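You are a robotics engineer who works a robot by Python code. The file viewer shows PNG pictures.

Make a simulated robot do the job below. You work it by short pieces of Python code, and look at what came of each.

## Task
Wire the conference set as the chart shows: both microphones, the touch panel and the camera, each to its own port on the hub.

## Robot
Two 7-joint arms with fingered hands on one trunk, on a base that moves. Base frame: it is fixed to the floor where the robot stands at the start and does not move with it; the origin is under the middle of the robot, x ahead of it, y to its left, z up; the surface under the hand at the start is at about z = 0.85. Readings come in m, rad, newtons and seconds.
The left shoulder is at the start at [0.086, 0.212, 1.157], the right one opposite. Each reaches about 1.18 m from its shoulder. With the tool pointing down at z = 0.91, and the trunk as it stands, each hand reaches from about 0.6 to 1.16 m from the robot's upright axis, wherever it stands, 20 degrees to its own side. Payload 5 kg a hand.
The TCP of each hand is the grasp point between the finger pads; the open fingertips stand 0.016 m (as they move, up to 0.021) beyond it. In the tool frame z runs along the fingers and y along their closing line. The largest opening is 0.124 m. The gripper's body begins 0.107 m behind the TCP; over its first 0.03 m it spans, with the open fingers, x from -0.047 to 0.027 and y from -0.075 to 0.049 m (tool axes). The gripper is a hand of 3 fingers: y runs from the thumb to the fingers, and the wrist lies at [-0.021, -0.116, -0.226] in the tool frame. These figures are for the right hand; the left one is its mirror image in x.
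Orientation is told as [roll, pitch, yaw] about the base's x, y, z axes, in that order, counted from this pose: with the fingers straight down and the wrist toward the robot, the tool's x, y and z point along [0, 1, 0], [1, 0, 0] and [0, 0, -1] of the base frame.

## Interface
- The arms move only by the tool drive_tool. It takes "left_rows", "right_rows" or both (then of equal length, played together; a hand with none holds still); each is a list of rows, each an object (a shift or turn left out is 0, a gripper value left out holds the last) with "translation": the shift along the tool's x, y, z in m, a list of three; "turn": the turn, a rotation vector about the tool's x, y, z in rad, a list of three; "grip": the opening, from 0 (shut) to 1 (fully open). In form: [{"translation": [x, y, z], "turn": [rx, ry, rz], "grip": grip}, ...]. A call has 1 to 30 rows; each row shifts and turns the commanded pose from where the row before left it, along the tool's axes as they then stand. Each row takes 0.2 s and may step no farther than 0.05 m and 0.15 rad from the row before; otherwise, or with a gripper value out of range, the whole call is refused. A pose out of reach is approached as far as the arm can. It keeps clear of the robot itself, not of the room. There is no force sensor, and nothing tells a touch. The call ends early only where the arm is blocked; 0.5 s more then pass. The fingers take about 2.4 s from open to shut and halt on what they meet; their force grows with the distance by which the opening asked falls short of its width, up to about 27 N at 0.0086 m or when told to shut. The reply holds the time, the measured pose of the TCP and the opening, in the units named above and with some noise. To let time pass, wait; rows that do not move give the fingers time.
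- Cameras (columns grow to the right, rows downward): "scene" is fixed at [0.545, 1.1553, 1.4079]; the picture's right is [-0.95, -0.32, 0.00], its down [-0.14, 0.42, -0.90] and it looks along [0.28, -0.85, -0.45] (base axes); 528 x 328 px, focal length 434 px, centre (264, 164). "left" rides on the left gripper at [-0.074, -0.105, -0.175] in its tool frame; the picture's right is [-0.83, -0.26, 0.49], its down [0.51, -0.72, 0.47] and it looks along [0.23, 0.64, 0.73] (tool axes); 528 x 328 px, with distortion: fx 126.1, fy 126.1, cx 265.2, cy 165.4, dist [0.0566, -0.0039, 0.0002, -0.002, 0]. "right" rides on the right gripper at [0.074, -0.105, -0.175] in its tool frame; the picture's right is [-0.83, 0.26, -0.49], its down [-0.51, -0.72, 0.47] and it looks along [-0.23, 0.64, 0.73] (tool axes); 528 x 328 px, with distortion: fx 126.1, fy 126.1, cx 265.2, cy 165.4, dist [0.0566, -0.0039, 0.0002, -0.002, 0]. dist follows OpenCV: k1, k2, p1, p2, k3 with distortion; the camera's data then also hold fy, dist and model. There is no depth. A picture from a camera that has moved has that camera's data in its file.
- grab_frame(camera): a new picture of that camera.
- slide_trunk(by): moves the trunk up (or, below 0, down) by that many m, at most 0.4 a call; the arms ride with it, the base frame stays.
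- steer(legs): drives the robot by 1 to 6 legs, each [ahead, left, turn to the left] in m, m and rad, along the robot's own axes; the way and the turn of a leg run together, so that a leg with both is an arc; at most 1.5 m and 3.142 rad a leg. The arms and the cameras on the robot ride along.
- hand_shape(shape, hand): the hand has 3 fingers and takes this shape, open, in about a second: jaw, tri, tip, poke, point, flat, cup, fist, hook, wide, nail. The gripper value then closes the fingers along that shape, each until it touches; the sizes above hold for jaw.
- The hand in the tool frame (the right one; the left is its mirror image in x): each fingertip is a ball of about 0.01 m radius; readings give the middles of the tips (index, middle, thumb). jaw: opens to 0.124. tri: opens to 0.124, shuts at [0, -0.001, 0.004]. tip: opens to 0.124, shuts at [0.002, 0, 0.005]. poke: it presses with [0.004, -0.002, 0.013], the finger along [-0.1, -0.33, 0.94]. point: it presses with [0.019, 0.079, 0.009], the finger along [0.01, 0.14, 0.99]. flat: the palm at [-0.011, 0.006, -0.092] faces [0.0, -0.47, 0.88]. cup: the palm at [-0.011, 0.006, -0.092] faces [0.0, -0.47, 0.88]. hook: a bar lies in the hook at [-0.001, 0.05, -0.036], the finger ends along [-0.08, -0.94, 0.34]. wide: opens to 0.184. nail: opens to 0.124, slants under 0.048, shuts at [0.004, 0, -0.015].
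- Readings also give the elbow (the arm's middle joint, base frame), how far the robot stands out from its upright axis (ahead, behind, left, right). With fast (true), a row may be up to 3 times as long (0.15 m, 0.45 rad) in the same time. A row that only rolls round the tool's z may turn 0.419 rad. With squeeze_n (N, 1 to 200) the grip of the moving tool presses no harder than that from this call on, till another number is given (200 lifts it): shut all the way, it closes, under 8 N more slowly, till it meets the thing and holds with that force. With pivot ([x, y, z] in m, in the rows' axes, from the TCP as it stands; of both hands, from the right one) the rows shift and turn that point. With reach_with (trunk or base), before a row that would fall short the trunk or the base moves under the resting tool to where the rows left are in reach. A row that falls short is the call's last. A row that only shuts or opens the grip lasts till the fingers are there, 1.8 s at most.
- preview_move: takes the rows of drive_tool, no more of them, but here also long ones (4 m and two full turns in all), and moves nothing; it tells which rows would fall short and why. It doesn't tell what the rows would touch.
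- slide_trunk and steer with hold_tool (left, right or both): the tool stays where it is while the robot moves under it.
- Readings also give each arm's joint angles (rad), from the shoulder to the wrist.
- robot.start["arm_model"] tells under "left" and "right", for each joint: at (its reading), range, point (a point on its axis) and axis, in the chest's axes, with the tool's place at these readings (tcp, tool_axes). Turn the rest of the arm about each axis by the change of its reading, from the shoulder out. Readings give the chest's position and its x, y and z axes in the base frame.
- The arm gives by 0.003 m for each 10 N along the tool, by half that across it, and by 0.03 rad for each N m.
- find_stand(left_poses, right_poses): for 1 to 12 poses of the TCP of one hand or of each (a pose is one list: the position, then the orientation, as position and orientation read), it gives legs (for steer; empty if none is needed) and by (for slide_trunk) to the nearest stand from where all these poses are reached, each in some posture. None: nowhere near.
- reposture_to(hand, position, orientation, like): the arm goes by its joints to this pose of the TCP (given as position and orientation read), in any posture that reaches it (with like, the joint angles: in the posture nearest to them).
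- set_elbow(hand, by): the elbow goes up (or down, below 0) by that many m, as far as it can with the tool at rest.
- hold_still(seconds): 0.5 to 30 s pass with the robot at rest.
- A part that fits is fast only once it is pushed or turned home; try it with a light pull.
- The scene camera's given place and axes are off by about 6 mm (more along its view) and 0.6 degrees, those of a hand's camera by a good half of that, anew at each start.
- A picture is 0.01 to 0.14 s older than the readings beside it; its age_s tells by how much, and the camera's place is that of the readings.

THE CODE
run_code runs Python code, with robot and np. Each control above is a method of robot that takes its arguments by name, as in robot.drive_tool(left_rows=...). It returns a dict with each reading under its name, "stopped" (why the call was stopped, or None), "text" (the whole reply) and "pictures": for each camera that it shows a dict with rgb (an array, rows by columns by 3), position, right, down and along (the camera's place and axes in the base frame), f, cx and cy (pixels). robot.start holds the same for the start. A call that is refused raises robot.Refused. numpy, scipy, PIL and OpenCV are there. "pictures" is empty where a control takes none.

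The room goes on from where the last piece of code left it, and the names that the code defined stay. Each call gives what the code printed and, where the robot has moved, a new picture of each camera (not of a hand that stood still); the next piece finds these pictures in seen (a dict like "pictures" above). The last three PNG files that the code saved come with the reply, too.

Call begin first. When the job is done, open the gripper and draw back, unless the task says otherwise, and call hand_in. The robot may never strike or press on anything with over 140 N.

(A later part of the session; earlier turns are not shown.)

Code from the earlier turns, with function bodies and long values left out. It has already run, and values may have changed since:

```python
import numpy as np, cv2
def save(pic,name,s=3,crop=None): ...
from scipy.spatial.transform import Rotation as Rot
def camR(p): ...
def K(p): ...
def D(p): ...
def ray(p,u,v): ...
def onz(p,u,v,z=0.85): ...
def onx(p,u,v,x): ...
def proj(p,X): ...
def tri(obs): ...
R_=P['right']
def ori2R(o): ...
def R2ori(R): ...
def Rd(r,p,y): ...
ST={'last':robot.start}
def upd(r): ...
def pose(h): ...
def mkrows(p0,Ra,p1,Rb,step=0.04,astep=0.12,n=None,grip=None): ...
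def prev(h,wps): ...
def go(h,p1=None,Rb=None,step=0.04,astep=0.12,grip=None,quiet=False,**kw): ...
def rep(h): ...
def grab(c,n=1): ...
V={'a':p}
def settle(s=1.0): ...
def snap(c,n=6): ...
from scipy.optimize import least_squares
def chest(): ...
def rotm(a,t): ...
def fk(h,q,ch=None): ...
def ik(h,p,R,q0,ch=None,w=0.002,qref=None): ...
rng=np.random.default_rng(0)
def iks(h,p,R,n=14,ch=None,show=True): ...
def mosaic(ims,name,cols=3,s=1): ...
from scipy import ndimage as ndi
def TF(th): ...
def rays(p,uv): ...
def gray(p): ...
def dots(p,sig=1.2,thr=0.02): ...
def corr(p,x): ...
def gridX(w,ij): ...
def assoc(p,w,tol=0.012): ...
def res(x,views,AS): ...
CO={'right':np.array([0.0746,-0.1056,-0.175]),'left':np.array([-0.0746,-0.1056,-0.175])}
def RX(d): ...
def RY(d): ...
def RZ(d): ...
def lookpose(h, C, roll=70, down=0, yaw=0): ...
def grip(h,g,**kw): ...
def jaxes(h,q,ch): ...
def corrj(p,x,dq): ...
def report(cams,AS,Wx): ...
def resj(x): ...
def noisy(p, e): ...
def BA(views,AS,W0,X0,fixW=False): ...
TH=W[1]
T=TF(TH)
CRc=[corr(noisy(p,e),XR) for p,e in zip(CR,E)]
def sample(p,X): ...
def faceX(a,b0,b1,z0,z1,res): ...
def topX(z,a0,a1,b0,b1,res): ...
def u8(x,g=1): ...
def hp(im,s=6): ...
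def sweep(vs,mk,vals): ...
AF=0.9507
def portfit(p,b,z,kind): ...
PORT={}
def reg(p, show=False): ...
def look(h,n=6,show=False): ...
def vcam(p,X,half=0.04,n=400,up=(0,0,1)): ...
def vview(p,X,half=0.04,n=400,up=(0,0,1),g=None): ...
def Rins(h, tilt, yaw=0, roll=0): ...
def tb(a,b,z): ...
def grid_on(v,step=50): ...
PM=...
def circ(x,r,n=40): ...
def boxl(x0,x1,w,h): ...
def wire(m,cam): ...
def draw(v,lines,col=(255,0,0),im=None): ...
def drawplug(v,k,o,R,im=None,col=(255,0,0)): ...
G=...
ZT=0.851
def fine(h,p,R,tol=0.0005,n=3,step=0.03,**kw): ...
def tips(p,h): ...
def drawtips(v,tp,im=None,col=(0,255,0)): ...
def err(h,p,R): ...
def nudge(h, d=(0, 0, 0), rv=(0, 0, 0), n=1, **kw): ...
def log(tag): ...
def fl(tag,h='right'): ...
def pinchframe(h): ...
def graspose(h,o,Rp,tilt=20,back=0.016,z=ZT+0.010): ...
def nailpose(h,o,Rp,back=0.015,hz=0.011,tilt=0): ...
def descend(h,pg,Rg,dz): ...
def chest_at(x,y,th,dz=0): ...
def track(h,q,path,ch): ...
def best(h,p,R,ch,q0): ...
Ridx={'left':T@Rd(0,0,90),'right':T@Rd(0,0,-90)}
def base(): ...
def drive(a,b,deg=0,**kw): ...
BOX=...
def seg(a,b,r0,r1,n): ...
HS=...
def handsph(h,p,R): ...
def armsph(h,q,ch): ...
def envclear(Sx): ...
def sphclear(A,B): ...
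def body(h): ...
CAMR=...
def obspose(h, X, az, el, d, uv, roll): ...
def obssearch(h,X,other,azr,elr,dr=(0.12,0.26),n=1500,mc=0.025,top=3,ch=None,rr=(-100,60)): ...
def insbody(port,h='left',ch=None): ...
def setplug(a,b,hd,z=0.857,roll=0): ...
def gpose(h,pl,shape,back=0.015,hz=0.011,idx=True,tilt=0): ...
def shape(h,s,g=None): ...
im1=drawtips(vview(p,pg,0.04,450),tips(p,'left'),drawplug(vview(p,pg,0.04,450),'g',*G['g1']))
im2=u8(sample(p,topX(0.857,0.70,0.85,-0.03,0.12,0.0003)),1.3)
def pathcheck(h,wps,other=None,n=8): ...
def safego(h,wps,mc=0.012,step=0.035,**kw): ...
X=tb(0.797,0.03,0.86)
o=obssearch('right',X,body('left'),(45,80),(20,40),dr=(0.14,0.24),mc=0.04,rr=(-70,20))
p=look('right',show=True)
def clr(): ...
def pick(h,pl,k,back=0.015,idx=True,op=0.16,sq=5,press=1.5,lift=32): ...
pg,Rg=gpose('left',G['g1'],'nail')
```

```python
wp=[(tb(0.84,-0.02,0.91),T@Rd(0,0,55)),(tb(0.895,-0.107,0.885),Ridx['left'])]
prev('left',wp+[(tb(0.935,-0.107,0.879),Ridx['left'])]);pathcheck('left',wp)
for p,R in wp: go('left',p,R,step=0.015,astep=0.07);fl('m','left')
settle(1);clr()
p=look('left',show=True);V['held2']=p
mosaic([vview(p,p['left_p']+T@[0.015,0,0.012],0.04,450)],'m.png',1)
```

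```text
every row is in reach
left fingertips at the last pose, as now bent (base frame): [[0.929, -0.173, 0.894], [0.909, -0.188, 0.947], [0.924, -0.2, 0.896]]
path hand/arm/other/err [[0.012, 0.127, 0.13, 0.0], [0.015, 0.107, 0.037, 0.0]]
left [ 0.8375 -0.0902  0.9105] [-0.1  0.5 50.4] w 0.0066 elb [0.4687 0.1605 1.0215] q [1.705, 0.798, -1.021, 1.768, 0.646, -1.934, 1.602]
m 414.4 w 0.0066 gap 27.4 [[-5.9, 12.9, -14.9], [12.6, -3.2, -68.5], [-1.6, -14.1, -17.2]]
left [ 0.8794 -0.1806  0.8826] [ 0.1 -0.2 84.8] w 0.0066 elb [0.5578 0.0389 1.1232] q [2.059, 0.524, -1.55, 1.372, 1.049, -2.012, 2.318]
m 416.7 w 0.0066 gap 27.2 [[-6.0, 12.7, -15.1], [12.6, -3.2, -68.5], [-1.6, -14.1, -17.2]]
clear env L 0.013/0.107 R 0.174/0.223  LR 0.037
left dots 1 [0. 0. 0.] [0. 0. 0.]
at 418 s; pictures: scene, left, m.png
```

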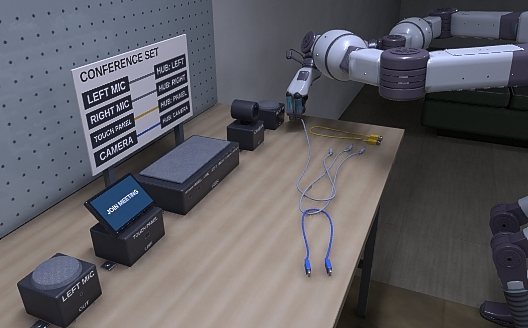

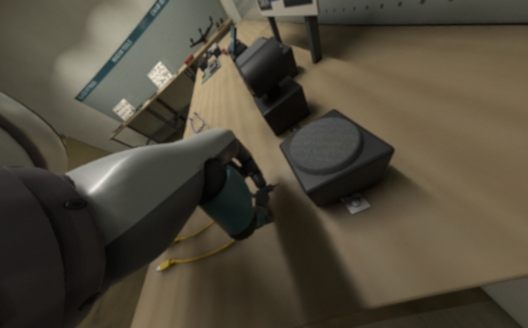

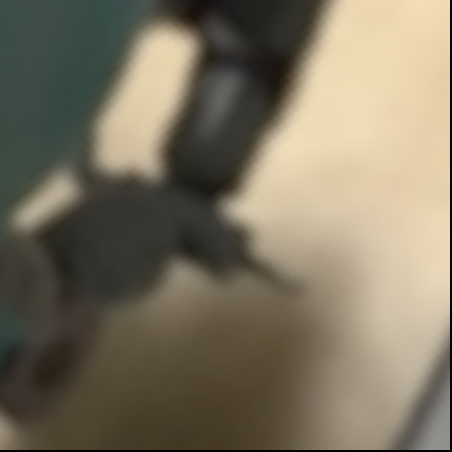

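```python
upd(robot.set_elbow(hand='left',by=0.11));settle(1);rep('left');fl('e','left')
X=T@PORT['RMIC'];OB=np.r_[body('left'),body('left')+np.r_[T@[0.04,0,0],0]]
o1=obssearch('right',X,OB,(62,80),(8,25),mc=0.03,top=4)
o2=obssearch('right',X,OB,(20,33),(32,45),mc=0.03,top=4,rr=(-60,0))
o3=obssearch('right',X,OB,(40,55),(8,25),mc=0.03,top=4,rr=(-60,0))
```

```text
left [ 0.8793 -0.1798  0.8835] [ 0.  -0.2 84.7] w 0.0063 elb [0.5581 0.0183 1.2331] q [2.33, 0.469, -2.014, 1.37, 1.389, -1.754, 2.416]
e 420.2 w 0.0063 gap 27.2 [[-6.0, 12.7, -15.1], [12.6, -3.2, -68.5], [-1.6, -14.1, -17.2]]
mm/px 0.59 cl 0.037 0.049 az 62 el 10 d 0.15 uv 61 243 roll -15 [ 1.094 -0.206  0.932] [ 55. -62. -18.] [ 1.78  0.23 -1.56  0.99  1.86  0.65 -0.14]
mm/px 0.61 cl 0.034 0.070 az 65 el 19 d 0.15 uv 66 224 roll -16 [ 1.103 -0.192  0.931] [ 29. -59.   8.] [ 1.73  0.23 -1.33  1.   -1.26 -0.32  2.68]
mm/px 0.62 cl 0.031 0.080 az 69 el 23 d 0.16 uv 58 243 roll -14 [ 1.106 -0.19   0.936] [ 31. -56.   8.] [ 1.71  0.21 -1.24  0.98 -1.39 -0.21  2.78]
mm/px 0.68 cl 0.031 0.042 az 64 el 22 d 0.17 uv 82 60 roll -21 [ 1.09  -0.264  0.895] [-19. -34.  35.] [ 1.76  0.28 -1.23  1.19  0.23 -0.61  0.69]
mm/px 0.59 cl 0.037 0.044 az 47 el 19 d 0.16 uv 55 266 roll -8 [ 1.063 -0.245  0.927] [ 49. -54. -29.] [ 1.76  0.32 -1.53  1.28 -0.7  -0.9   2.4 ]
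mm/px 0.59 cl 0.038 0.066 az 45 el 9 d 0.16 uv 66 68 roll -23 [ 1.045 -0.289  0.888] [-11. -49.  10.] [ 1.77  0.34 -1.47  1.39 -0.31 -1.03  1.5 ]
mm/px 0.59 cl 0.035 0.047 az 51 el 11 d 0.14 uv 71 195 roll -23 [ 1.078 -0.224  0.934] [ 23. -66.  -2.] [ 1.77  0.29 -1.52  1.19 -0.9  -0.75  2.3 ]
mm/px 0.60 cl 0.031 0.057 az 50 el 8 d 0.15 uv 80 57 roll -37 [ 1.063 -0.273  0.927] [-32. -52.  33.] [ 1.77  0.33 -1.44  1.35 -0.47 -0.88  1.37]
at 420 s; pictures: scene
```

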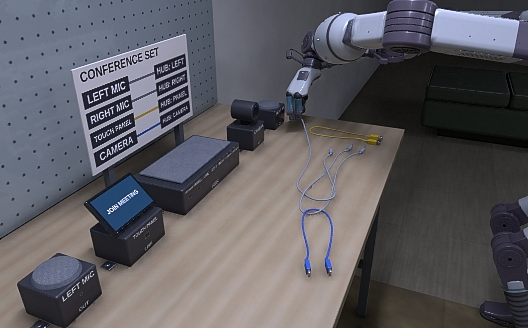

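```python
def campose(h,C,rpy): R=T@Rd(*rpy);return T@np.array(C,float)-R@CO[h],R
def pix(h,p,R,X):
    Rc=R@CAMR[h];c=dict(position=p+R@CO[h],right=Rc[:,0],down=Rc[:,1],along=Rc[:,2],f=126.1,cx=265.2,cy=165.4,dist=R_['dist']);return proj(c,X).round()
ob=campose('right',[0.85,-0.235,0.925],(-8,-52,28));print(ob[0]@T,pix('right',*ob,[X,tb(0.93,-0.107,0.89),tb(0.88,-0.107,0.89)]))
ok=safego('right',[(tb(0.92,-0.38,0.96),T@Rd(-5,-50,20)),ob],step=0.025);clr()
if ok:
    p=look('right',show=True);V['o']=p
    mosaic([vview(p,tb(0.925,-0.107,0.895),0.05,700)],'m.png',1);fl('o','left');rep('left')
```

```text
[ 1.0669 -0.2309  0.9079] [[ 130.  133.]
 [  95.  120.]
 [-143.   35.]]
path hand/arm/other/err [[0.157, 0.217, 0.043, 0.0], [0.025, 0.083, 0.04, 0.0]]
right [ 1.0445 -0.3172  0.9083] [ -8.  -52.   23.1] w 0.0045 elb [ 0.5071 -0.7148  1.0444] q [1.892, 0.342, -1.613, 1.288, -0.438, -0.609, 1.792]
clear env L 0.013/0.108 R 0.025/0.082  LR 0.039
right dots 148 [-0.01 -0.42  0.01] [ 0.08 -0.06 -0.  ]
o 424.8 w 0.006 gap 26.8 [[-6.0, 12.7, -15.1], [12.8, -2.7, -68.6], [-2.9, -13.9, -16.3]]
left [ 0.8787 -0.1798  0.8832] [ 0.  -0.2 84.7] w 0.006 elb [0.5582 0.0187 1.2334] q [2.354, 0.466, -2.037, 1.374, 1.41, -1.744, 2.417]
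at 425 s; pictures: scene, right, m.png
```

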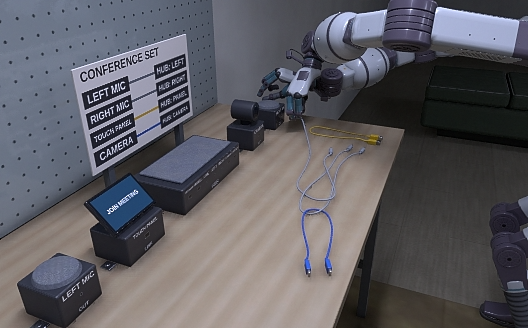

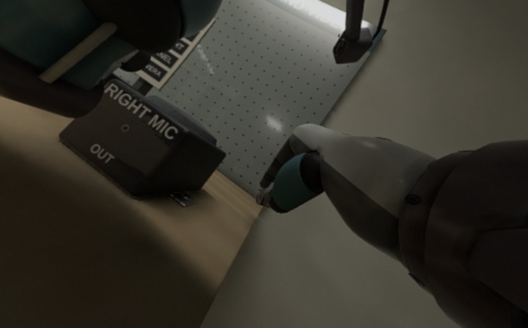

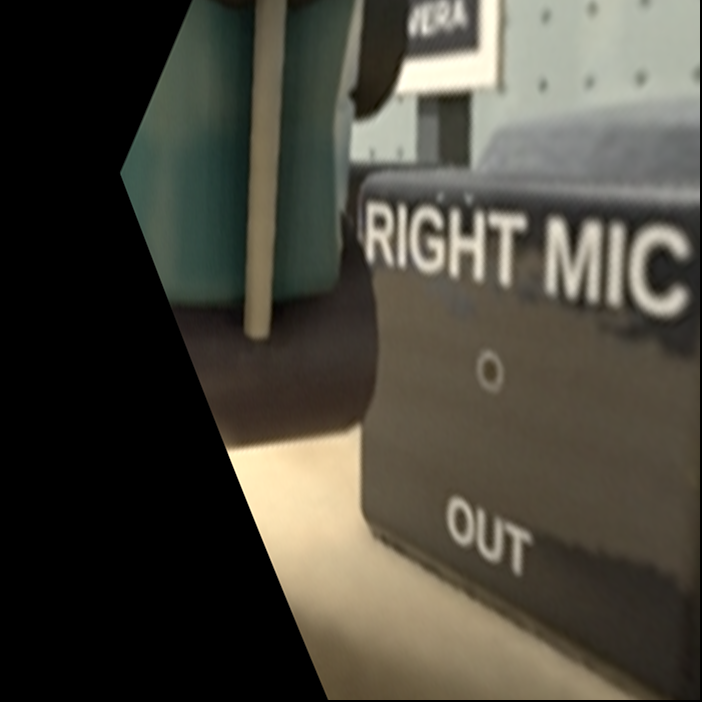

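```python
def obssearch(h,X,other,azr,elr,dr=(0.12,0.26),n=2500,mc=0.025,top=3,ch=None,rr=(-180,180),me=0.012,q0s=([2.0,0.6,-1.5,1.7,0.3,-1.2,0.8],[2.2,0.6,-1.7,1.5,0.8,-1.2,2.5],[2.2,0.6,-1.7,1.5,0.8,-1.2,-2.0])):
    ch=ch or chest();c=[]
    for i in range(n):
        az,el,d=rng.uniform(*azr),rng.uniform(*elr),rng.uniform(*dr);u,v=rng.uniform(65,200),rng.uniform(55,273);ro=rng.uniform(*rr)
        if h=='left': u=530-u;ro=-ro
        p,R,off=obspose(h,X,az,el,d,(u,v),ro);Sx=handsph(h,p,R);ce=envclear(Sx)
        if ce<me: continue
        cl=sphclear(Sx,other)
        if cl>mc: c.append((d*np.cos(np.radians(off))**1.2/126*1000,min(cl,ce),az,el,d,u,v,ro,p,R))
    c.sort(key=lambda x:x[0]);out=[];print(' n',len(c))
    for k in c[:40]:
        for q0 in q0s:
            e,mg,q,el=best(h,k[8],k[9],ch,q0)
            if e>0.002 or mg<0.15: continue
            A=armsph(h,q,ch);cl=min(envclear(A),sphclear(A,other))
            if cl<0.02: continue
            out.append((k[8],k[9],q));print(' mm/px %.2f cl %.3f %.3f az %.0f el %.0f d %.2f uv %.0f %.0f roll %.0f'%(k[0],k[1],cl,*k[2:8]),'C',((k[8]+k[9]@CO[h])@T).round(3),(k[8]@T).round(3),np.degrees(R2ori(T.T@k[9])).round(),q.round(2));break
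        if len(out)>=top: break
    return out
print('RMIC');oa=obssearch('right',X,OB,(74,84),(0,15));ob_=obssearch('right',X,OB,(52,62),(-3,1))
B=tb(0.03,0.0,0);chh=chest_at(B[0],B[1],TH)
for port in ('hCAM',):
    O2=insbody(port,ch=chh);O2=np.r_[O2,O2-np.r_[T@[0.03,0,0],0]]
    for azr,elr in [((74,86),(0,20)),((52,65),(-2,2)),((18,35),(30,45))]:
        print(port,azr,elr);obssearch('right',T@PORT[port],O2,azr,elr,ch=chh,dr=(0.12,0.3))
```

```text
RMIC
 n 226
 mm/px 0.49 cl 0.022 0.063 az 82 el 5 d 0.12 uv 88 69 roll -39 C [ 0.933 -0.228  0.9  ] [ 1.135 -0.152  0.927] [-32. -56.  67.] [ 1.82  0.08 -1.37  0.71  0.81  0.27  0.12]
 mm/px 0.50 cl 0.023 0.056 az 78 el 6 d 0.12 uv 102 56 roll -43 C [ 0.925 -0.225  0.901] [ 1.132 -0.164  0.928] [-38. -52.  67.] [ 1.8   0.13 -1.34  0.84  1.39  0.18 -0.58]
 mm/px 0.56 cl 0.032 0.050 az 82 el 14 d 0.14 uv 88 57 roll -33 C [ 0.932 -0.244  0.923] [ 1.138 -0.173  0.911] [-28. -44.  62.] [ 1.86  0.12 -1.38  0.77 -0.2   0.06  1.12]
 n 261
 mm/px 0.48 cl 0.013 0.047 az 62 el 1 d 0.12 uv 68 83 roll -30 C [ 0.892 -0.217  0.891] [ 1.109 -0.219  0.907] [-10. -61.  28.] [ 1.79  0.24 -1.5   1.07 -0.86 -0.59  2.06]
 mm/px 0.58 cl 0.012 0.033 az 56 el 1 d 0.13 uv 101 161 roll -30 C [ 0.881 -0.211  0.89 ] [ 1.094 -0.195  0.93 ] [ 13. -71.  13.] [ 1.79  0.22 -1.55  1.04 -1.19 -0.68  2.54]
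 mm/px 0.72 cl 0.013 0.048 az 55 el -2 d 0.19 uv 66 85 roll 42 C [ 0.845 -0.259  0.883] [ 0.969 -0.217  0.71 ] [ 44.  -2. -13.] [ 1.79  0.36 -1.68  1.28  0.41 -0.5   2.1 ]
ins 1.4016184508554473e-05 0.314510623858538 [ 2.35  0.48 -2.07  1.28  1.39 -1.69  2.32] [0.5518 0.4068 1.2317]
hCAM (74, 86) (0, 20)
 n 32
 mm/px 1.03 cl 0.015 0.033 az 77 el 16 d 0.25 uv 90 74 roll 164 C [0.896 0.04  0.957] [0.739 0.191 0.969] [-151.   58.  141.] [ 1.7   0.42 -1.29  1.39  2.58 -1.16  1.91]
 mm/px 1.07 cl 0.029 0.071 az 75 el 16 d 0.27 uv 92 63 roll 174 C [0.883 0.029 0.963] [0.744 0.19  1.009] [-147.   48.  139.] [ 2.31  0.34 -2.25  1.46 -2.53 -1.11  1.27]
 mm/px 1.08 cl 0.025 0.053 az 78 el 12 d 0.28 uv 77 72 roll 178 C [0.893 0.012 0.945] [0.746 0.161 1.004] [-147.   45.  143.] [ 2.28  0.35 -2.26  1.41 -2.56 -1.24  1.31]
hCAM (52, 65) (-2, 2)
 n 16
 mm/px 0.85 cl 0.012 0.038 az 65 el 1 d 0.20 uv 78 190 roll -166 C [0.865 0.094 0.891] [0.775 0.279 0.962] [-121.   33.  149.] [ 2.21  0.23 -2.18  1.4  -2.41 -0.91  1.61]
 mm/px 1.00 cl 0.013 0.048 az 52 el 1 d 0.24 uv 70 203 roll -157 C [0.8   0.082 0.893] [0.759 0.276 0.982] [-117.   25.  140.] [ 2.15  0.35 -2.02  1.63 -2.23 -0.64  1.52]
 mm/px 1.04 cl 0.014 0.050 az 53 el 1 d 0.23 uv 130 262 roll -154 C [0.814 0.094 0.892] [0.788 0.307 0.931] [-96.  24. 148.] [ 1.78  0.33 -1.46  1.52 -0.67  0.5  -0.11]
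hCAM (18, 35) (30, 45)
 n 6
 mm/px 1.09 cl 0.028 0.069 az 31 el 32 d 0.29 uv 73 267 roll 32 C [0.744 0.15  1.04 ] [0.879 0.054 0.899] [ 42. -17. -57.] [ 1.78  0.34 -1.46  1.79  0.07 -1.8   2.37]
 mm/px 1.25 cl 0.026 0.032 az 23 el 31 d 0.27 uv 124 83 roll 137 C [0.738 0.186 1.026] [0.744 0.383 0.935] [-137.   85.  107.] [ 2.14  0.15 -1.82  1.72  0.76 -0.51 -2.13]
 mm/px 1.63 cl 0.021 0.055 az 29 el 32 d 0.29 uv 168 94 roll 122 C [0.734 0.153 1.047] [0.733 0.336 0.928] [ 86.  80. -21.] [ 2.27  0.2  -1.96  1.81  0.74 -0.46 -2.27]
at 425 s; pictures: none, as the robot has not moved
```

```python
def rotabout(h,c,rv):
    p,R=pose(h);Q=Rot.from_rotvec(T@np.radians(rv)).as_matrix();return c+Q@(p-c),Q@R
c=pose('left')[0]+[0,0,0.010];w=rotabout('left',c,[-35,0,0]);prev('left',[w]);pathcheck('left',[w])
go('left',*w,astep=0.06);settle(1);clr();fl('r','left')
p=look('right',show=True);V['o']=p;pl=look('left',show=True);V['ol']=pl
mosaic([vview(p,tb(0.925,-0.107,0.895),0.05,700),vview(pl,tb(0.925,-0.107,0.895),0.05,700,up=T[:,0])],'m.png',2)
```

```text
every row is in reach
left fingertips at the last pose, as now bent (base frame): [[0.887, -0.17, 0.891], [0.87, -0.149, 0.944], [0.882, -0.189, 0.908]]
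path hand/arm/other/err [[0.013, 0.1, 0.052, 0.0]]
left [ 0.8803 -0.186   0.8851] [-0.3 35.  84.5] w 0.006 elb [0.5166 0.1221 1.1941] q [2.264, 0.714, -1.81, 1.396, 1.658, -1.449, 2.236]
clear env L 0.015/0.100 R 0.025/0.082  LR 0.076
r 428.3 w 0.006 gap 26.8 [[-6.0, 12.7, -15.1], [12.8, -2.7, -68.6], [-2.9, -13.9, -16.3]]
right dots 145 [ 0.03 -0.29  0.01] [ 0.08 -0.06 -0.01]
left dots 0 [0. 0. 0.] [0. 0. 0.]
at 428 s; pictures: scene, left, m.png
```

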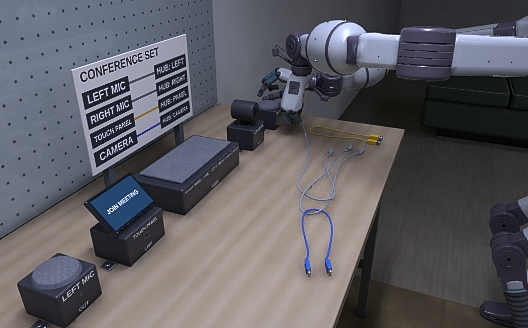

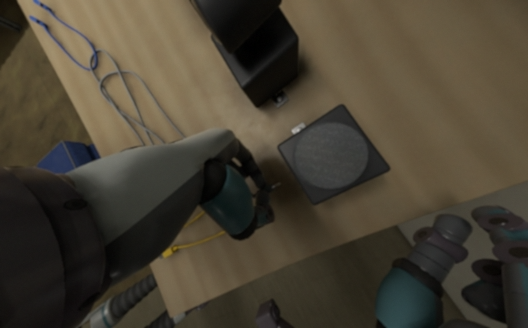

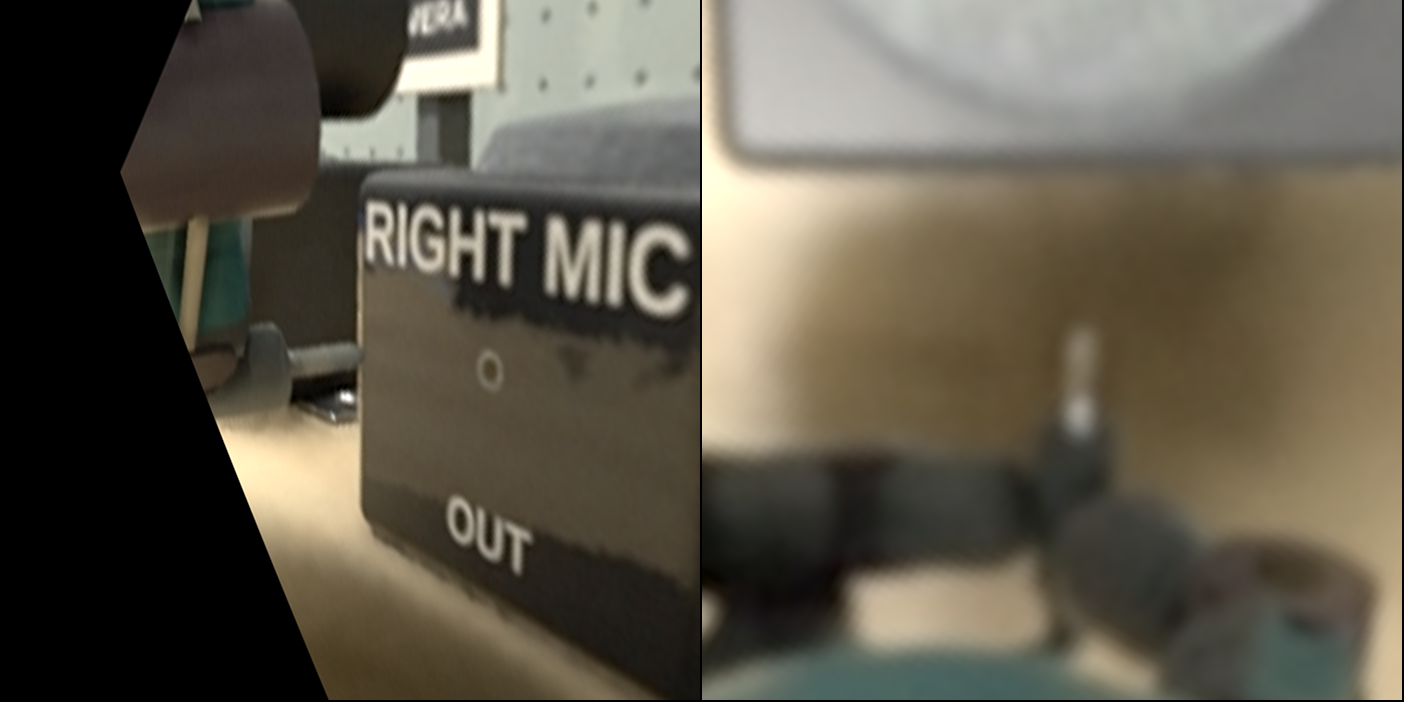

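```python
def fitplug(k,obs,o0,R0_,roll=False,w=0.3):
    # obs: (view, local point, (u,v))
    def mk(x): return o0+x[:3],Rot.from_rotvec(x[3:]).as_matrix()@R0_
    def f(x):
        o,R=mk(x);r=[(proj(v,o+R@np.array(l))[0]-uv)*np.linalg.norm(o-v['position'])/v['f']*1000 for v,l,uv in obs]
        return np.r_[np.concatenate(r)/w,x[:3]/0.01,x[3:]/0.1]
    s=least_squares(f,np.zeros(6),x_scale=[1e-3]*3+[1e-2]*3);o,R=mk(s.x);print('res mm',(s.fun[:-6]*w).round(2));return o,R
def tell(k,o,R,port):
    tp=(o+R[:,0]*PM[k]['l'])@T;d=R[:,0]@T;y=R[:,1]@T
    print('tip-port mm',((tp-PORT[port])*1000).round(2),'yaw %.1f pitch(up) %.1f roll %.1f'%(np.degrees(np.arctan2(d[1],d[0])),np.degrees(np.arcsin(d[2])),np.degrees(np.arcsin(y[2]))))
vr=vview(V['o'],tb(0.925,-0.107,0.895),0.05,700);vl=vview(V['ol'],tb(0.925,-0.107,0.895),0.05,700,up=T[:,0])
o,R=fitplug('g',[(vr,(0.014,0,0),(366,354)),(vr,(0,0,0),(275,365)),(vl,(0.014,0,0),(379,324)),(vl,(0,0,0),(377,422))],tb(0.915,-0.107,0.893),T.copy())
tell('g',o,R,'RMIC');print('in tool',V['ol']['left_R'].T@(o-V['ol']['left_p']),V['ol']['left_R'].T@R[:,0])
a=vview(V['o'],o,0.022,500);b=vview(V['ol'],o,0.03,500,up=T[:,0])
mosaic([drawplug(a,'g',o,R),a,drawplug(b,'g',o,R)],'m.png',3)
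```

```text
res mm [ 1.27  0.26  1.41  0.16 -0.65  1.41 -0.6   0.9 ]
tip-port mm [-23.54  -3.47   5.54] yaw -0.7 pitch(up) 0.3 roll 0.0
in tool [-0.0205 -0.0033 -0.0085] [-1.     -0.0026  0.0021]
at 428 s; pictures: m.png
```

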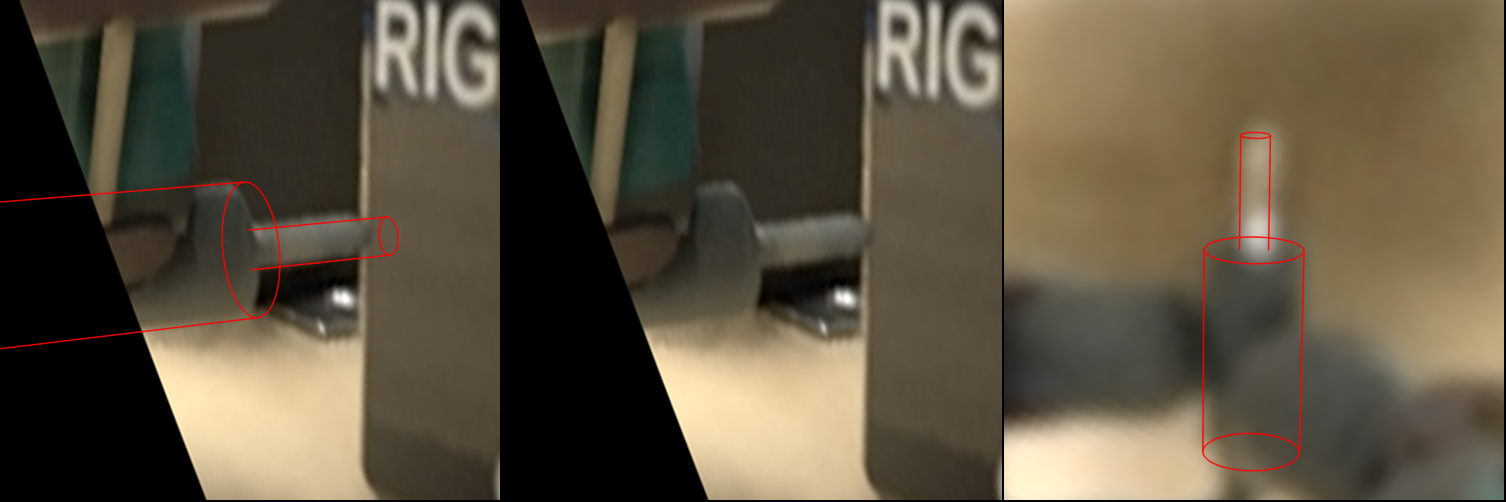

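```python
print('port in right view',portfit(V['o'],-0.1071,0.8889,'o'))
a=u8(sample(V['ol'],topX(0.921,0.93,1.07,-0.177,-0.037,0.00025)),1.6)
b=u8(sample(CRc[1],topX(0.921,0.93,1.07,-0.177,-0.037,0.00025)),1.8)
c=u8(sample(CRc[16],faceX(AF,-0.177,-0.037,0.83,0.97,0.00025)),2)
for im in (a,b):
    cv2.line(im,(280,0),(280,560),(255,0,0),1);y=int((1.07-AF)/0.00025);cv2.line(im,(0,y),(560,y),(255,0,0),1)
cv2.line(c,(280,0),(280,560),(255,0,0),1)
mosaic([grid_on(a),grid_on(b),grid_on(c)],'m.png',3);print(V['ol']['position']@T,CRc[1]['position']@T)
```

```text
port in right view (0.6897093057632446, -0.106, 0.8891, np.float64(0.005399999999999998), np.float64(0.005399999999999998))
[ 0.9647 -0.0979  1.0829] [ 0.6234 -0.0972  1.2614]
at 428 s; pictures: m.png
```

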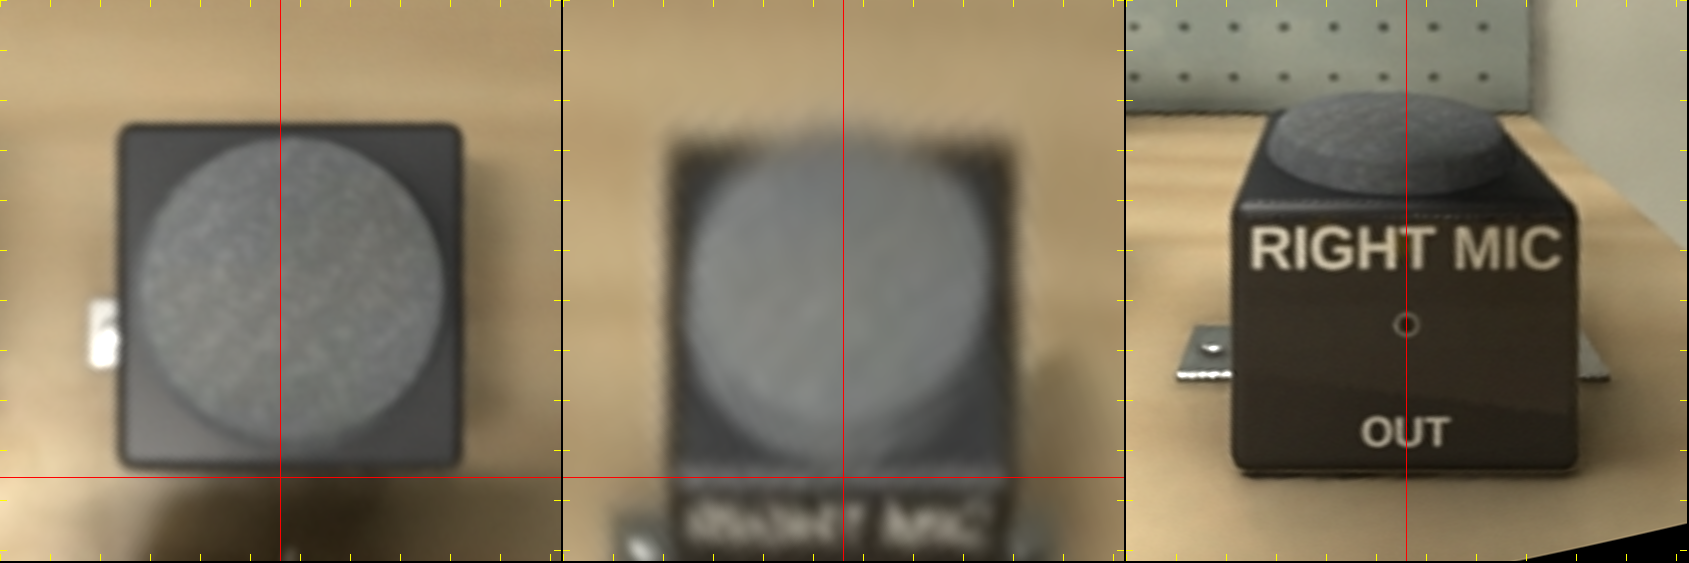

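```python
def shifted(p,d):
    q=dict(p);q['position']=p['position']+T@np.array(d,float)/1000;return q
def portreg(p,port,kind):
    f=portfit(p,PORT[port][1],PORT[port][2],kind);d=[0,(PORT[port][1]-f[1])*1000,(PORT[port][2]-f[2])*1000];print('portreg %.2f'%f[0],np.round(d,2));return shifted(p,d),d
sr=[0,-1.1,-0.2];sl=[-1.9,2.6,0]
vr2=shifted(vr,sr);vl2=shifted(vl,sl)
o,R=fitplug('g',[(vr2,(0.014,0,0),(366,354)),(vr2,(0,0,0),(275,365)),(vl2,(0.014,0,0),(379,324)),(vl2,(0,0,0),(377,422))],tb(0.915,-0.107,0.893),T.copy())
tell('g',o,R,'RMIC')
a=vview(shifted(V['o'],sr),o,0.022,500);b=vview(shifted(V['ol'],sl),o,0.03,500,up=T[:,0])
mosaic([drawplug(a,'g',o,R),drawplug(b,'g',o,R)],'m.png',2)
```

```text
res mm [-0.49  0.   -0.28 -0.15  0.21 -0.08  0.16 -0.59]
tip-port mm [-24.02  -1.75   5.18] yaw -1.1 pitch(up) 0.3 roll 0.0
at 428 s; pictures: m.png
```

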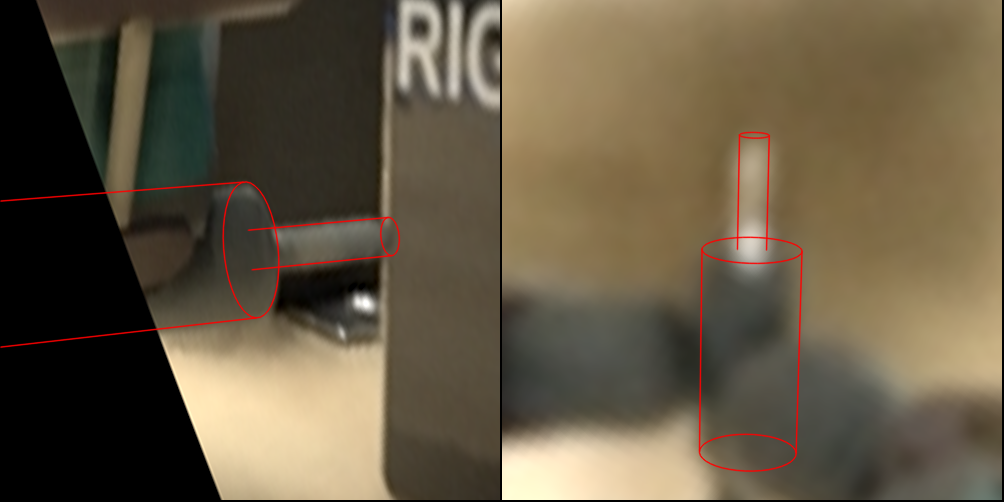

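```python
def align(A,B,sig=10):
    # shift (px) of B's content relative to A
    f=lambda im:(lambda g:(ndi.gaussian_filter(g,2)-ndi.gaussian_filter(g,sig)).astype(np.float32))(np.log(im.mean(2).clip(0)+8))
    a,b=f(A),f(B);m=30;r=cv2.matchTemplate(b,a[m:-m,m:-m],cv2.TM_CCOEFF_NORMED);_,mx,_,(x,y)=cv2.minMaxLoc(r)
    sub=lambda l,c,r_:(l-r_)/(2*(l-2*c+r_))
    dx=x-m+(sub(*r[y,x-1:x+2]) if 0<x<2*m else 0);dy=y-m+(sub(*r[y-1:y+2,x]) if 0<y<2*m else 0)
    return dx,dy,mx
def topreg(p,ref,z,reg_,res=0.00025):
    X=topX(z,*reg_,res);dx,dy,mx=align(sample(ref,X),sample(p,X));d=[dy*res*1000,dx*res*1000,0];print('topreg %.2f'%mx,np.round(d,2));return shifted(p,d)
REF=shifted(V['ol'],sl);RG=(0.935,1.06,-0.17,-0.045)
nudge('left',[15,1.5,-5.2],n=4);settle(1.2);fl('n','left')
pr,_=portreg(look('right',10),'RMIC','o');pl=topreg(look('left',10),REF,0.921,RG)
o1=o+T@[0.015,0.0015,-0.0052]
def show2(k,o,R,pr,pl,c=None,hr=0.018,hl=0.024):
    c=o+R[:,0]*0.008 if c is None else c
    a=vview(pr,c,hr,520);b=vview(pl,c,hl,520,up=T[:,0])
    mosaic([grid_on(drawplug(a,k,o,R)),grid_on(a),grid_on(drawplug(b,k,o,R))],'m.png',3);return a,b
a,b=show2('g',o1,R,pr,pl);tell('g',o1,R,'RMIC')
```

```text
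n 430.8 w 0.006 gap 26.8 [[-6.0, 12.7, -15.1], [12.8, -2.7, -68.6], [-2.9, -13.9, -16.3]]
portreg 0.58 [ 0.  -1.  -0.2]
topreg 0.89 [-1.16  2.14  0.  ]
tip-port mm [-9.02 -0.25 -0.02] yaw -1.1 pitch(up) 0.3 roll 0.0
at 431 s; pictures: scene, left, m.png
```

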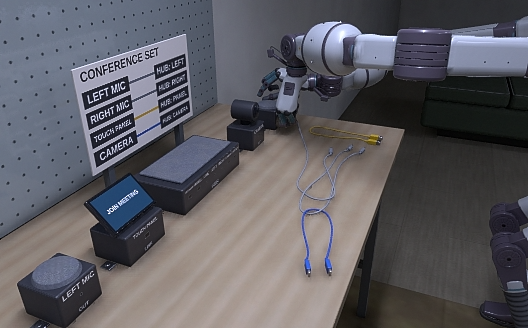

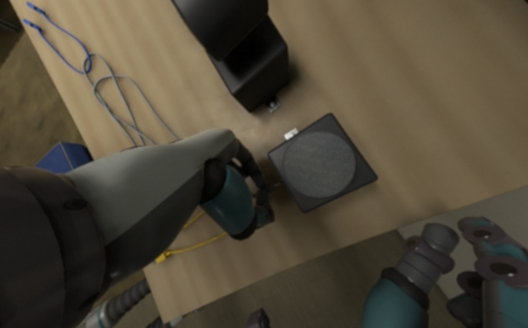

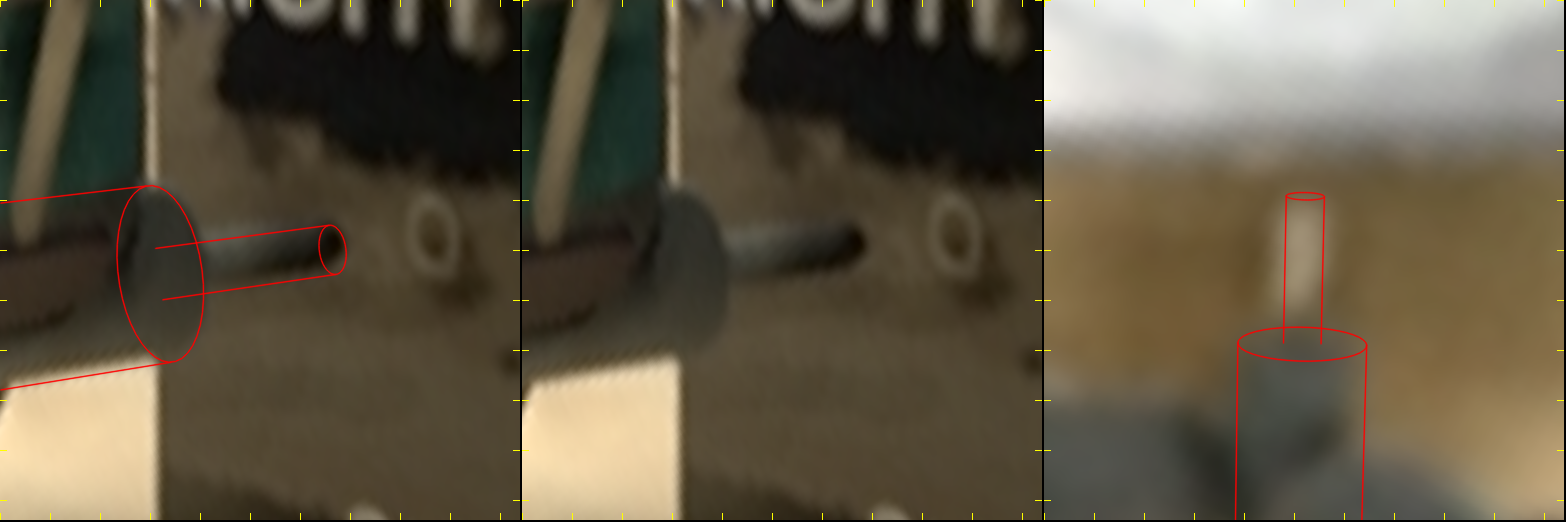

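```python
def steps(h,ds,port,k,half=0.02,n=390,ob='right',sh=None,st=0.6):
    ims=[];M0=pose(h)[0];cum=np.zeros(3);X=T@PORT[port]
    for d in ds:
        nudge(h,d,n=max(1,int(np.linalg.norm(d)/2.5)));settle(st);cum+=d
        print(cum,'lag',((pose(h)[0]-M0)@T*1000-cum).round(1),end=' ');fl('',h)
        p=look(ob,6)
        if sh is not None: p=shifted(p,sh)
        v=vview(p,X-T@[0.008,0,0],half,n);im=v['rgb'].copy()
        draw(v,[np.array([X-T@[0.03,0,0],X-T@[0.022,0,0]]),np.array([X+T@[0.005,0,0],X+T@[0.009,0,0]])],(255,0,0),im);ims.append(im);V['last']=p
    mosaic(ims,'m.png',min(4,len(ims)))
steps('left',[[7,0,-0.3],[3,0,0],[3,0,0]],'RMIC','g',sh=[0,-1,-0.2],n=500)
```

```text
[ 7.   0.  -0.3] lag [-2.   0.3  0. ]  432.0 w 0.006 gap 26.8 [[-6.0, 12.7, -15.1], [12.8, -2.7, -68.6], [-2.9, -13.9, -16.3]]
[10.   0.  -0.3] lag [-0.8  0.4 -1.8]  433.1 w 0.006 gap 26.8 [[-6.0, 12.7, -15.1], [12.8, -2.7, -68.6], [-2.9, -13.9, -16.3]]
[13.   0.  -0.3] lag [-1.3 -0.1 -1.2]  434.5 w 0.0062 gap 26.8 [[-6.0, 12.7, -15.1], [12.8, -2.7, -68.6], [-2.9, -13.9, -16.3]]
at 435 s; pictures: scene, left, m.png
```

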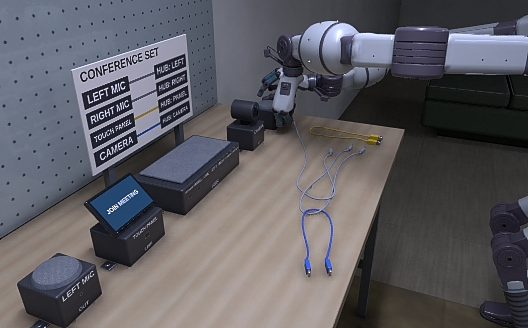

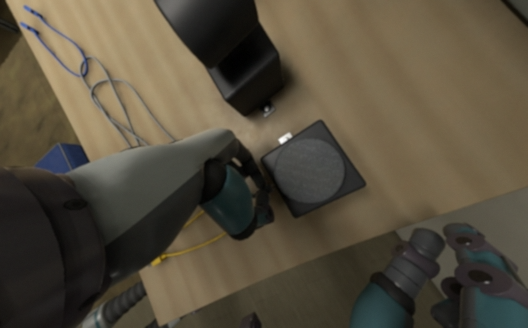

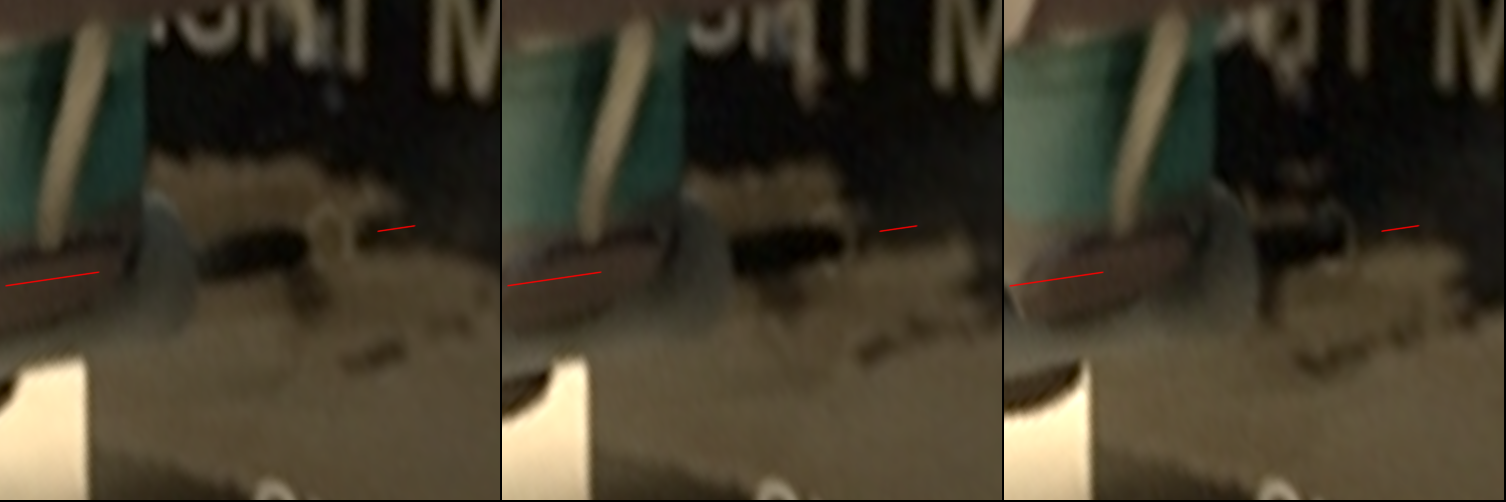

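```python
steps('left',[[4,0,0],[4,0,0],[3,0,0],[2,0,0]],'RMIC','g',sh=[0,-1,-0.2],n=390)
```

```text
[4. 0. 0.] lag [ 0.6 -0.   1. ]  435.6 w 0.006 gap 26.8 [[-6.0, 12.7, -15.1], [12.8, -2.7, -68.6], [-2.9, -13.9, -16.3]]
[8. 0. 0.] lag [ 0.5 -0.3  1.1]  436.8 w 0.006 gap 26.8 [[-6.0, 12.7, -15.1], [12.8, -2.7, -68.6], [-2.9, -13.9, -16.3]]
[11.  0.  0.] lag [-1.6 -0.5  2.3]  438.1 w 0.006 gap 26.8 [[-6.0, 12.7, -15.1], [12.8, -2.7, -68.6], [-2.9, -13.9, -16.3]]
[13.  0.  0.] lag [-1.1  0.4  2. ]  439.2 w 0.006 gap 27.8 [[-6.0, 12.7, -15.1], [12.8, -2.7, -68.6], [-2.7, -14.9, -16.8]]
at 439 s; pictures: scene, left, m.png
```

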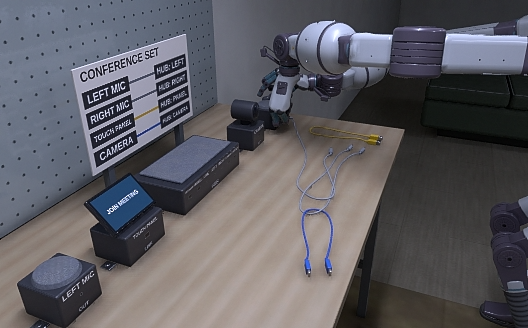

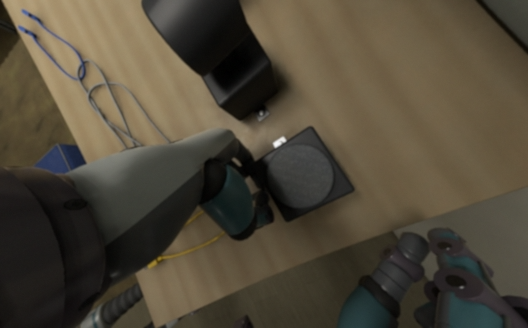

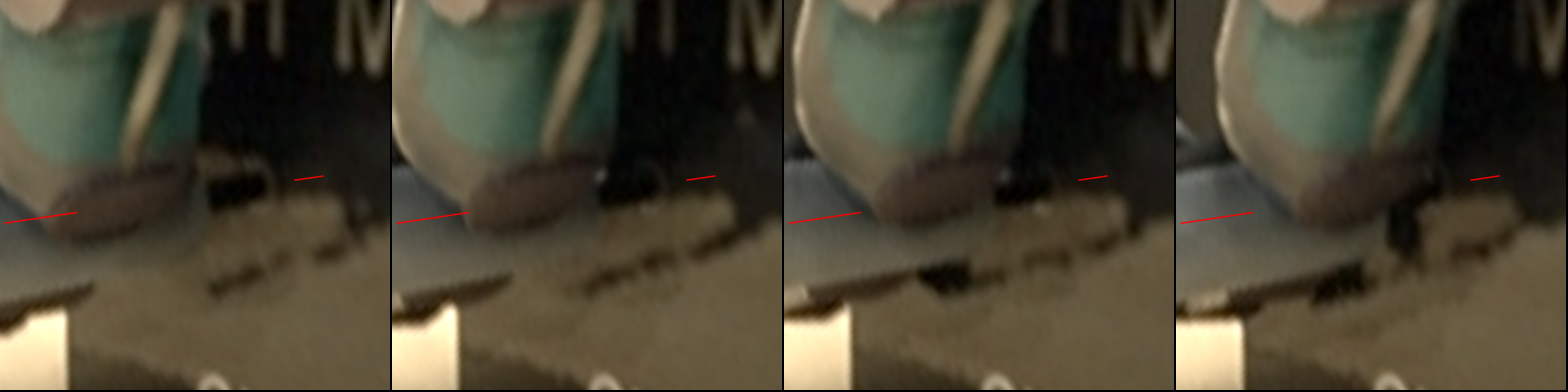

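```python
pr=shifted(look('right',16),[0,-1,-0.2]);X=T@PORT['RMIC']
def vbright(p,X,half,n,gam=0.55,up=(0,0,1),pc=97):
    v=vview(p,X,half,n,up);im=v['rgbf'].clip(0);v['rgb']=u8(255*(im/np.percentile(im,pc)).clip(0,1)**gam);return v
v=vbright(pr,X-T@[0.02,0,0],0.035,750)
oo=X-T@[0.009,0,0]
mosaic([grid_on(v),drawplug(v,'g',oo,T)],'m.png',2)
```

```text
at 439 s; pictures: m.png
```

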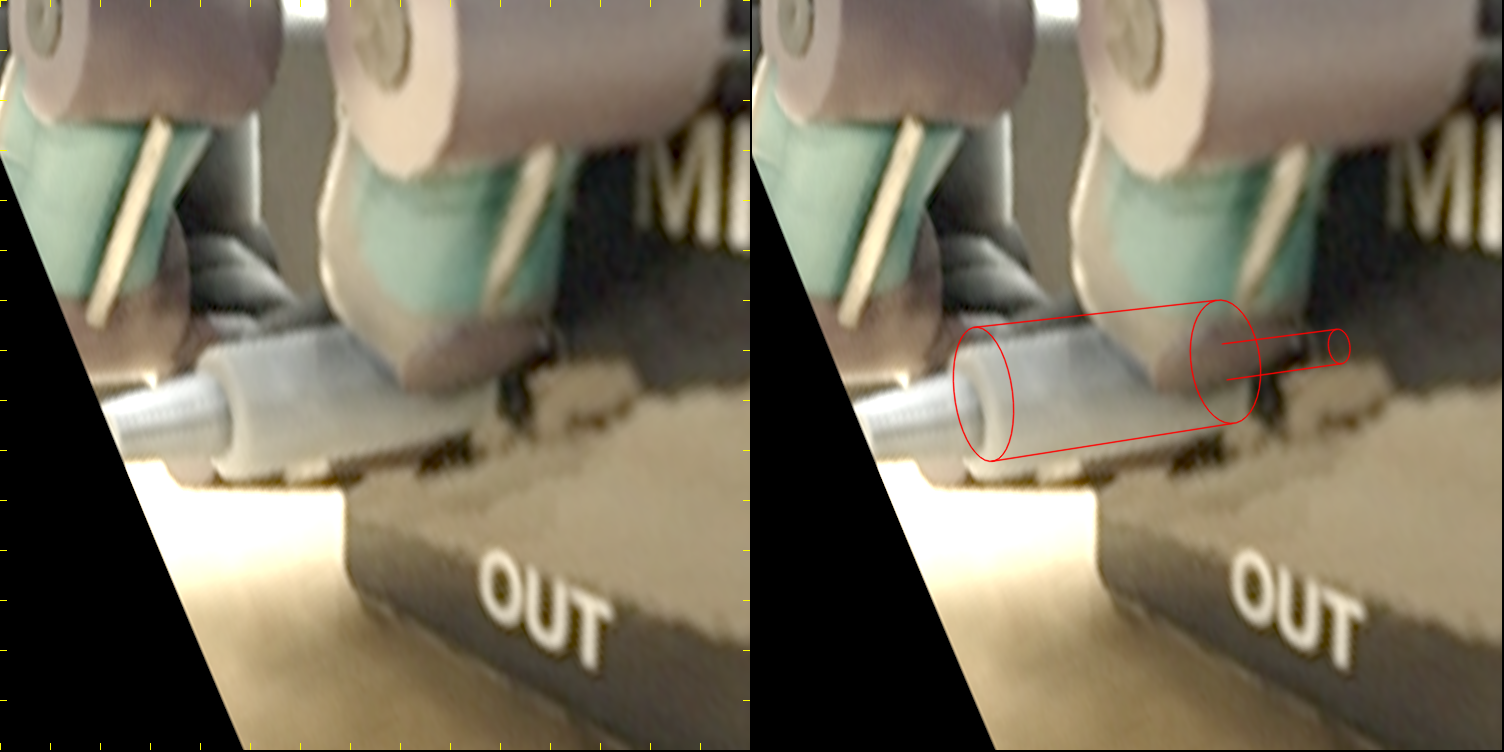

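```python
def steps(h,ds,port,k,half=0.03,n=500,ob='right',sh=None,st=0.6,cols=3,ref=None):
    ims=[];M0=pose(h)[0];cum=np.zeros(3);X=T@PORT[port]
    for d in ds:
        if callable(d): d()
        else: nudge(h,d,n=max(1,int(np.linalg.norm(d)/2.5)));cum+=d
        settle(st)
        print(cum,'lag',((pose(h)[0]-M0)@T*1000-cum).round(1),end=' ');fl('',h)
        p=look(ob,8)
        if sh is not None: p=shifted(p,sh)
        v=vbright(p,X-T@[0.016,0,0],half,n);im=v['rgb'].copy()
        m=PM[k];ls=[]
        for x in (0,-0.005,-0.010,-0.015,-0.026,-0.031,-0.036,-0.041):
            c=X+T@[x,0,0];rr=m.get('r',m.get('h',0)/2);ls.append(np.array([c+[0,0,-rr-0.003],c+[0,0,-rr-0.005-0.002*(x in (0,-0.026))]]))
        draw(v,ls,(255,0,0),im)
        if ref is not None: drawplug(v,k,X+T@[ref,0,0],T,im,(255,60,60))
        ims.append(im);V['last']=p
    mosaic(ims,'m.png',min(cols,len(ims)))
steps('left',[[0,0,0.9],lambda:grip('left',0,squeeze_n=12),[2.5,0,0],[2,0,0]],'RMIC','g',sh=[0,-1,-0.2],n=390,cols=4)
```

```text
[0.  0.  0.9] lag [ 2.4 -0.9 -1. ]  440.3 w 0.006 gap 26.6 [[-6.0, 12.7, -15.1], [12.8, -2.7, -68.6], [-3.0, -13.7, -17.0]]
[0.  0.  0.9] lag [ 2.5 -1.1 -0.9]  441.4 w 0.0056 gap 26.6 [[-6.0, 12.7, -15.1], [12.3, -3.0, -70.8], [-3.0, -13.7, -17.0]]
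[2.5 0.  0.9] lag [ 0.9 -0.4  0.3]  442.5 w 0.0055 gap 26.6 [[-6.0, 12.7, -15.1], [12.3, -3.0, -70.8], [-3.0, -13.7, -17.0]]
[4.5 0.  0.9] lag [ 0.8 -0.4  0. ]  443.6 w 0.0055 gap 26.6 [[-6.0, 12.7, -15.1], [12.3, -3.0, -70.8], [-3.0, -13.7, -17.0]]
at 444 s; pictures: scene, left, m.png
```

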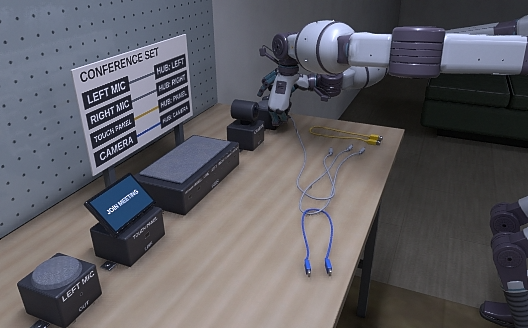

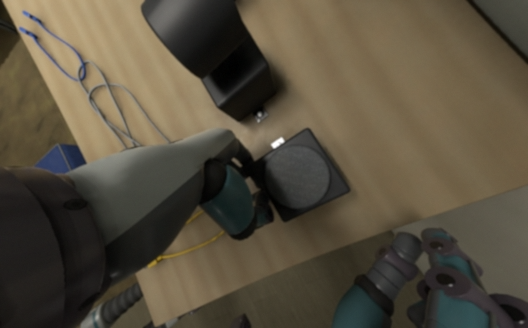

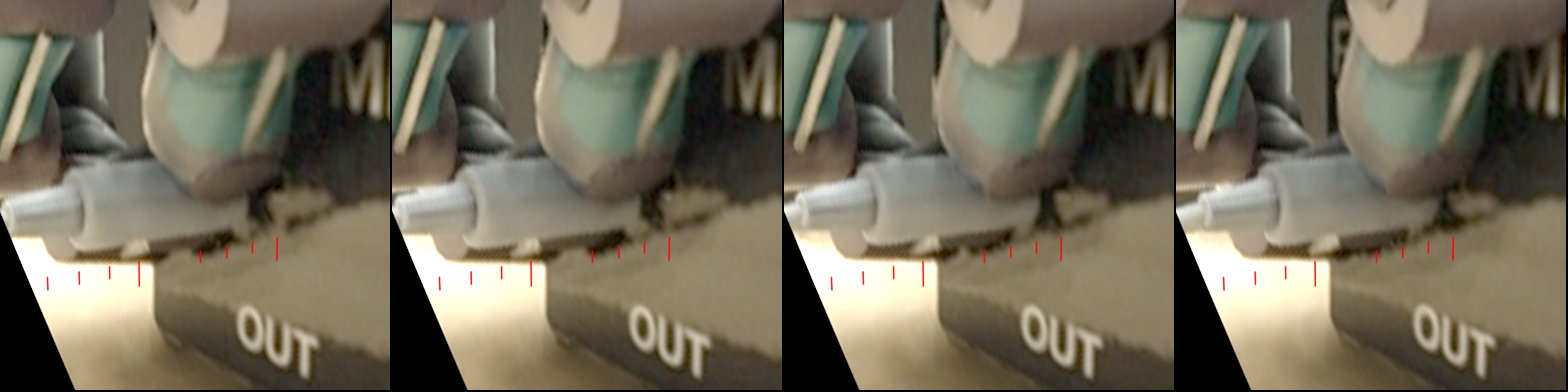

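```python
def release(h,g=0.16):
    grip(h,g);settle(2.5)
tz=pose('left')[1][:,2]@T
steps('left',[lambda:release('left'),np.array([-11.5,0,0])+5*tz],'RMIC','g',sh=[0,-1,-0.2],n=600,ref=-0.0065)
```

```text
[0. 0. 0.] lag [ 0.6 -0.2 -1.1]  448.4 w 0.0195 gap 41.4 [[-5.5, 19.8, -13.8], [13.2, -3.8, -57.0], [-2.6, -21.4, -17.0]]
[-11.4883  -2.8605  -4.1009] lag [ 0.3  0.  -0.5]  450.3 w 0.0209 gap 41.5 [[-5.5, 19.9, -14.8], [13.2, -3.8, -57.0], [-2.6, -21.4, -17.0]]
at 450 s; pictures: scene, left, m.png
```

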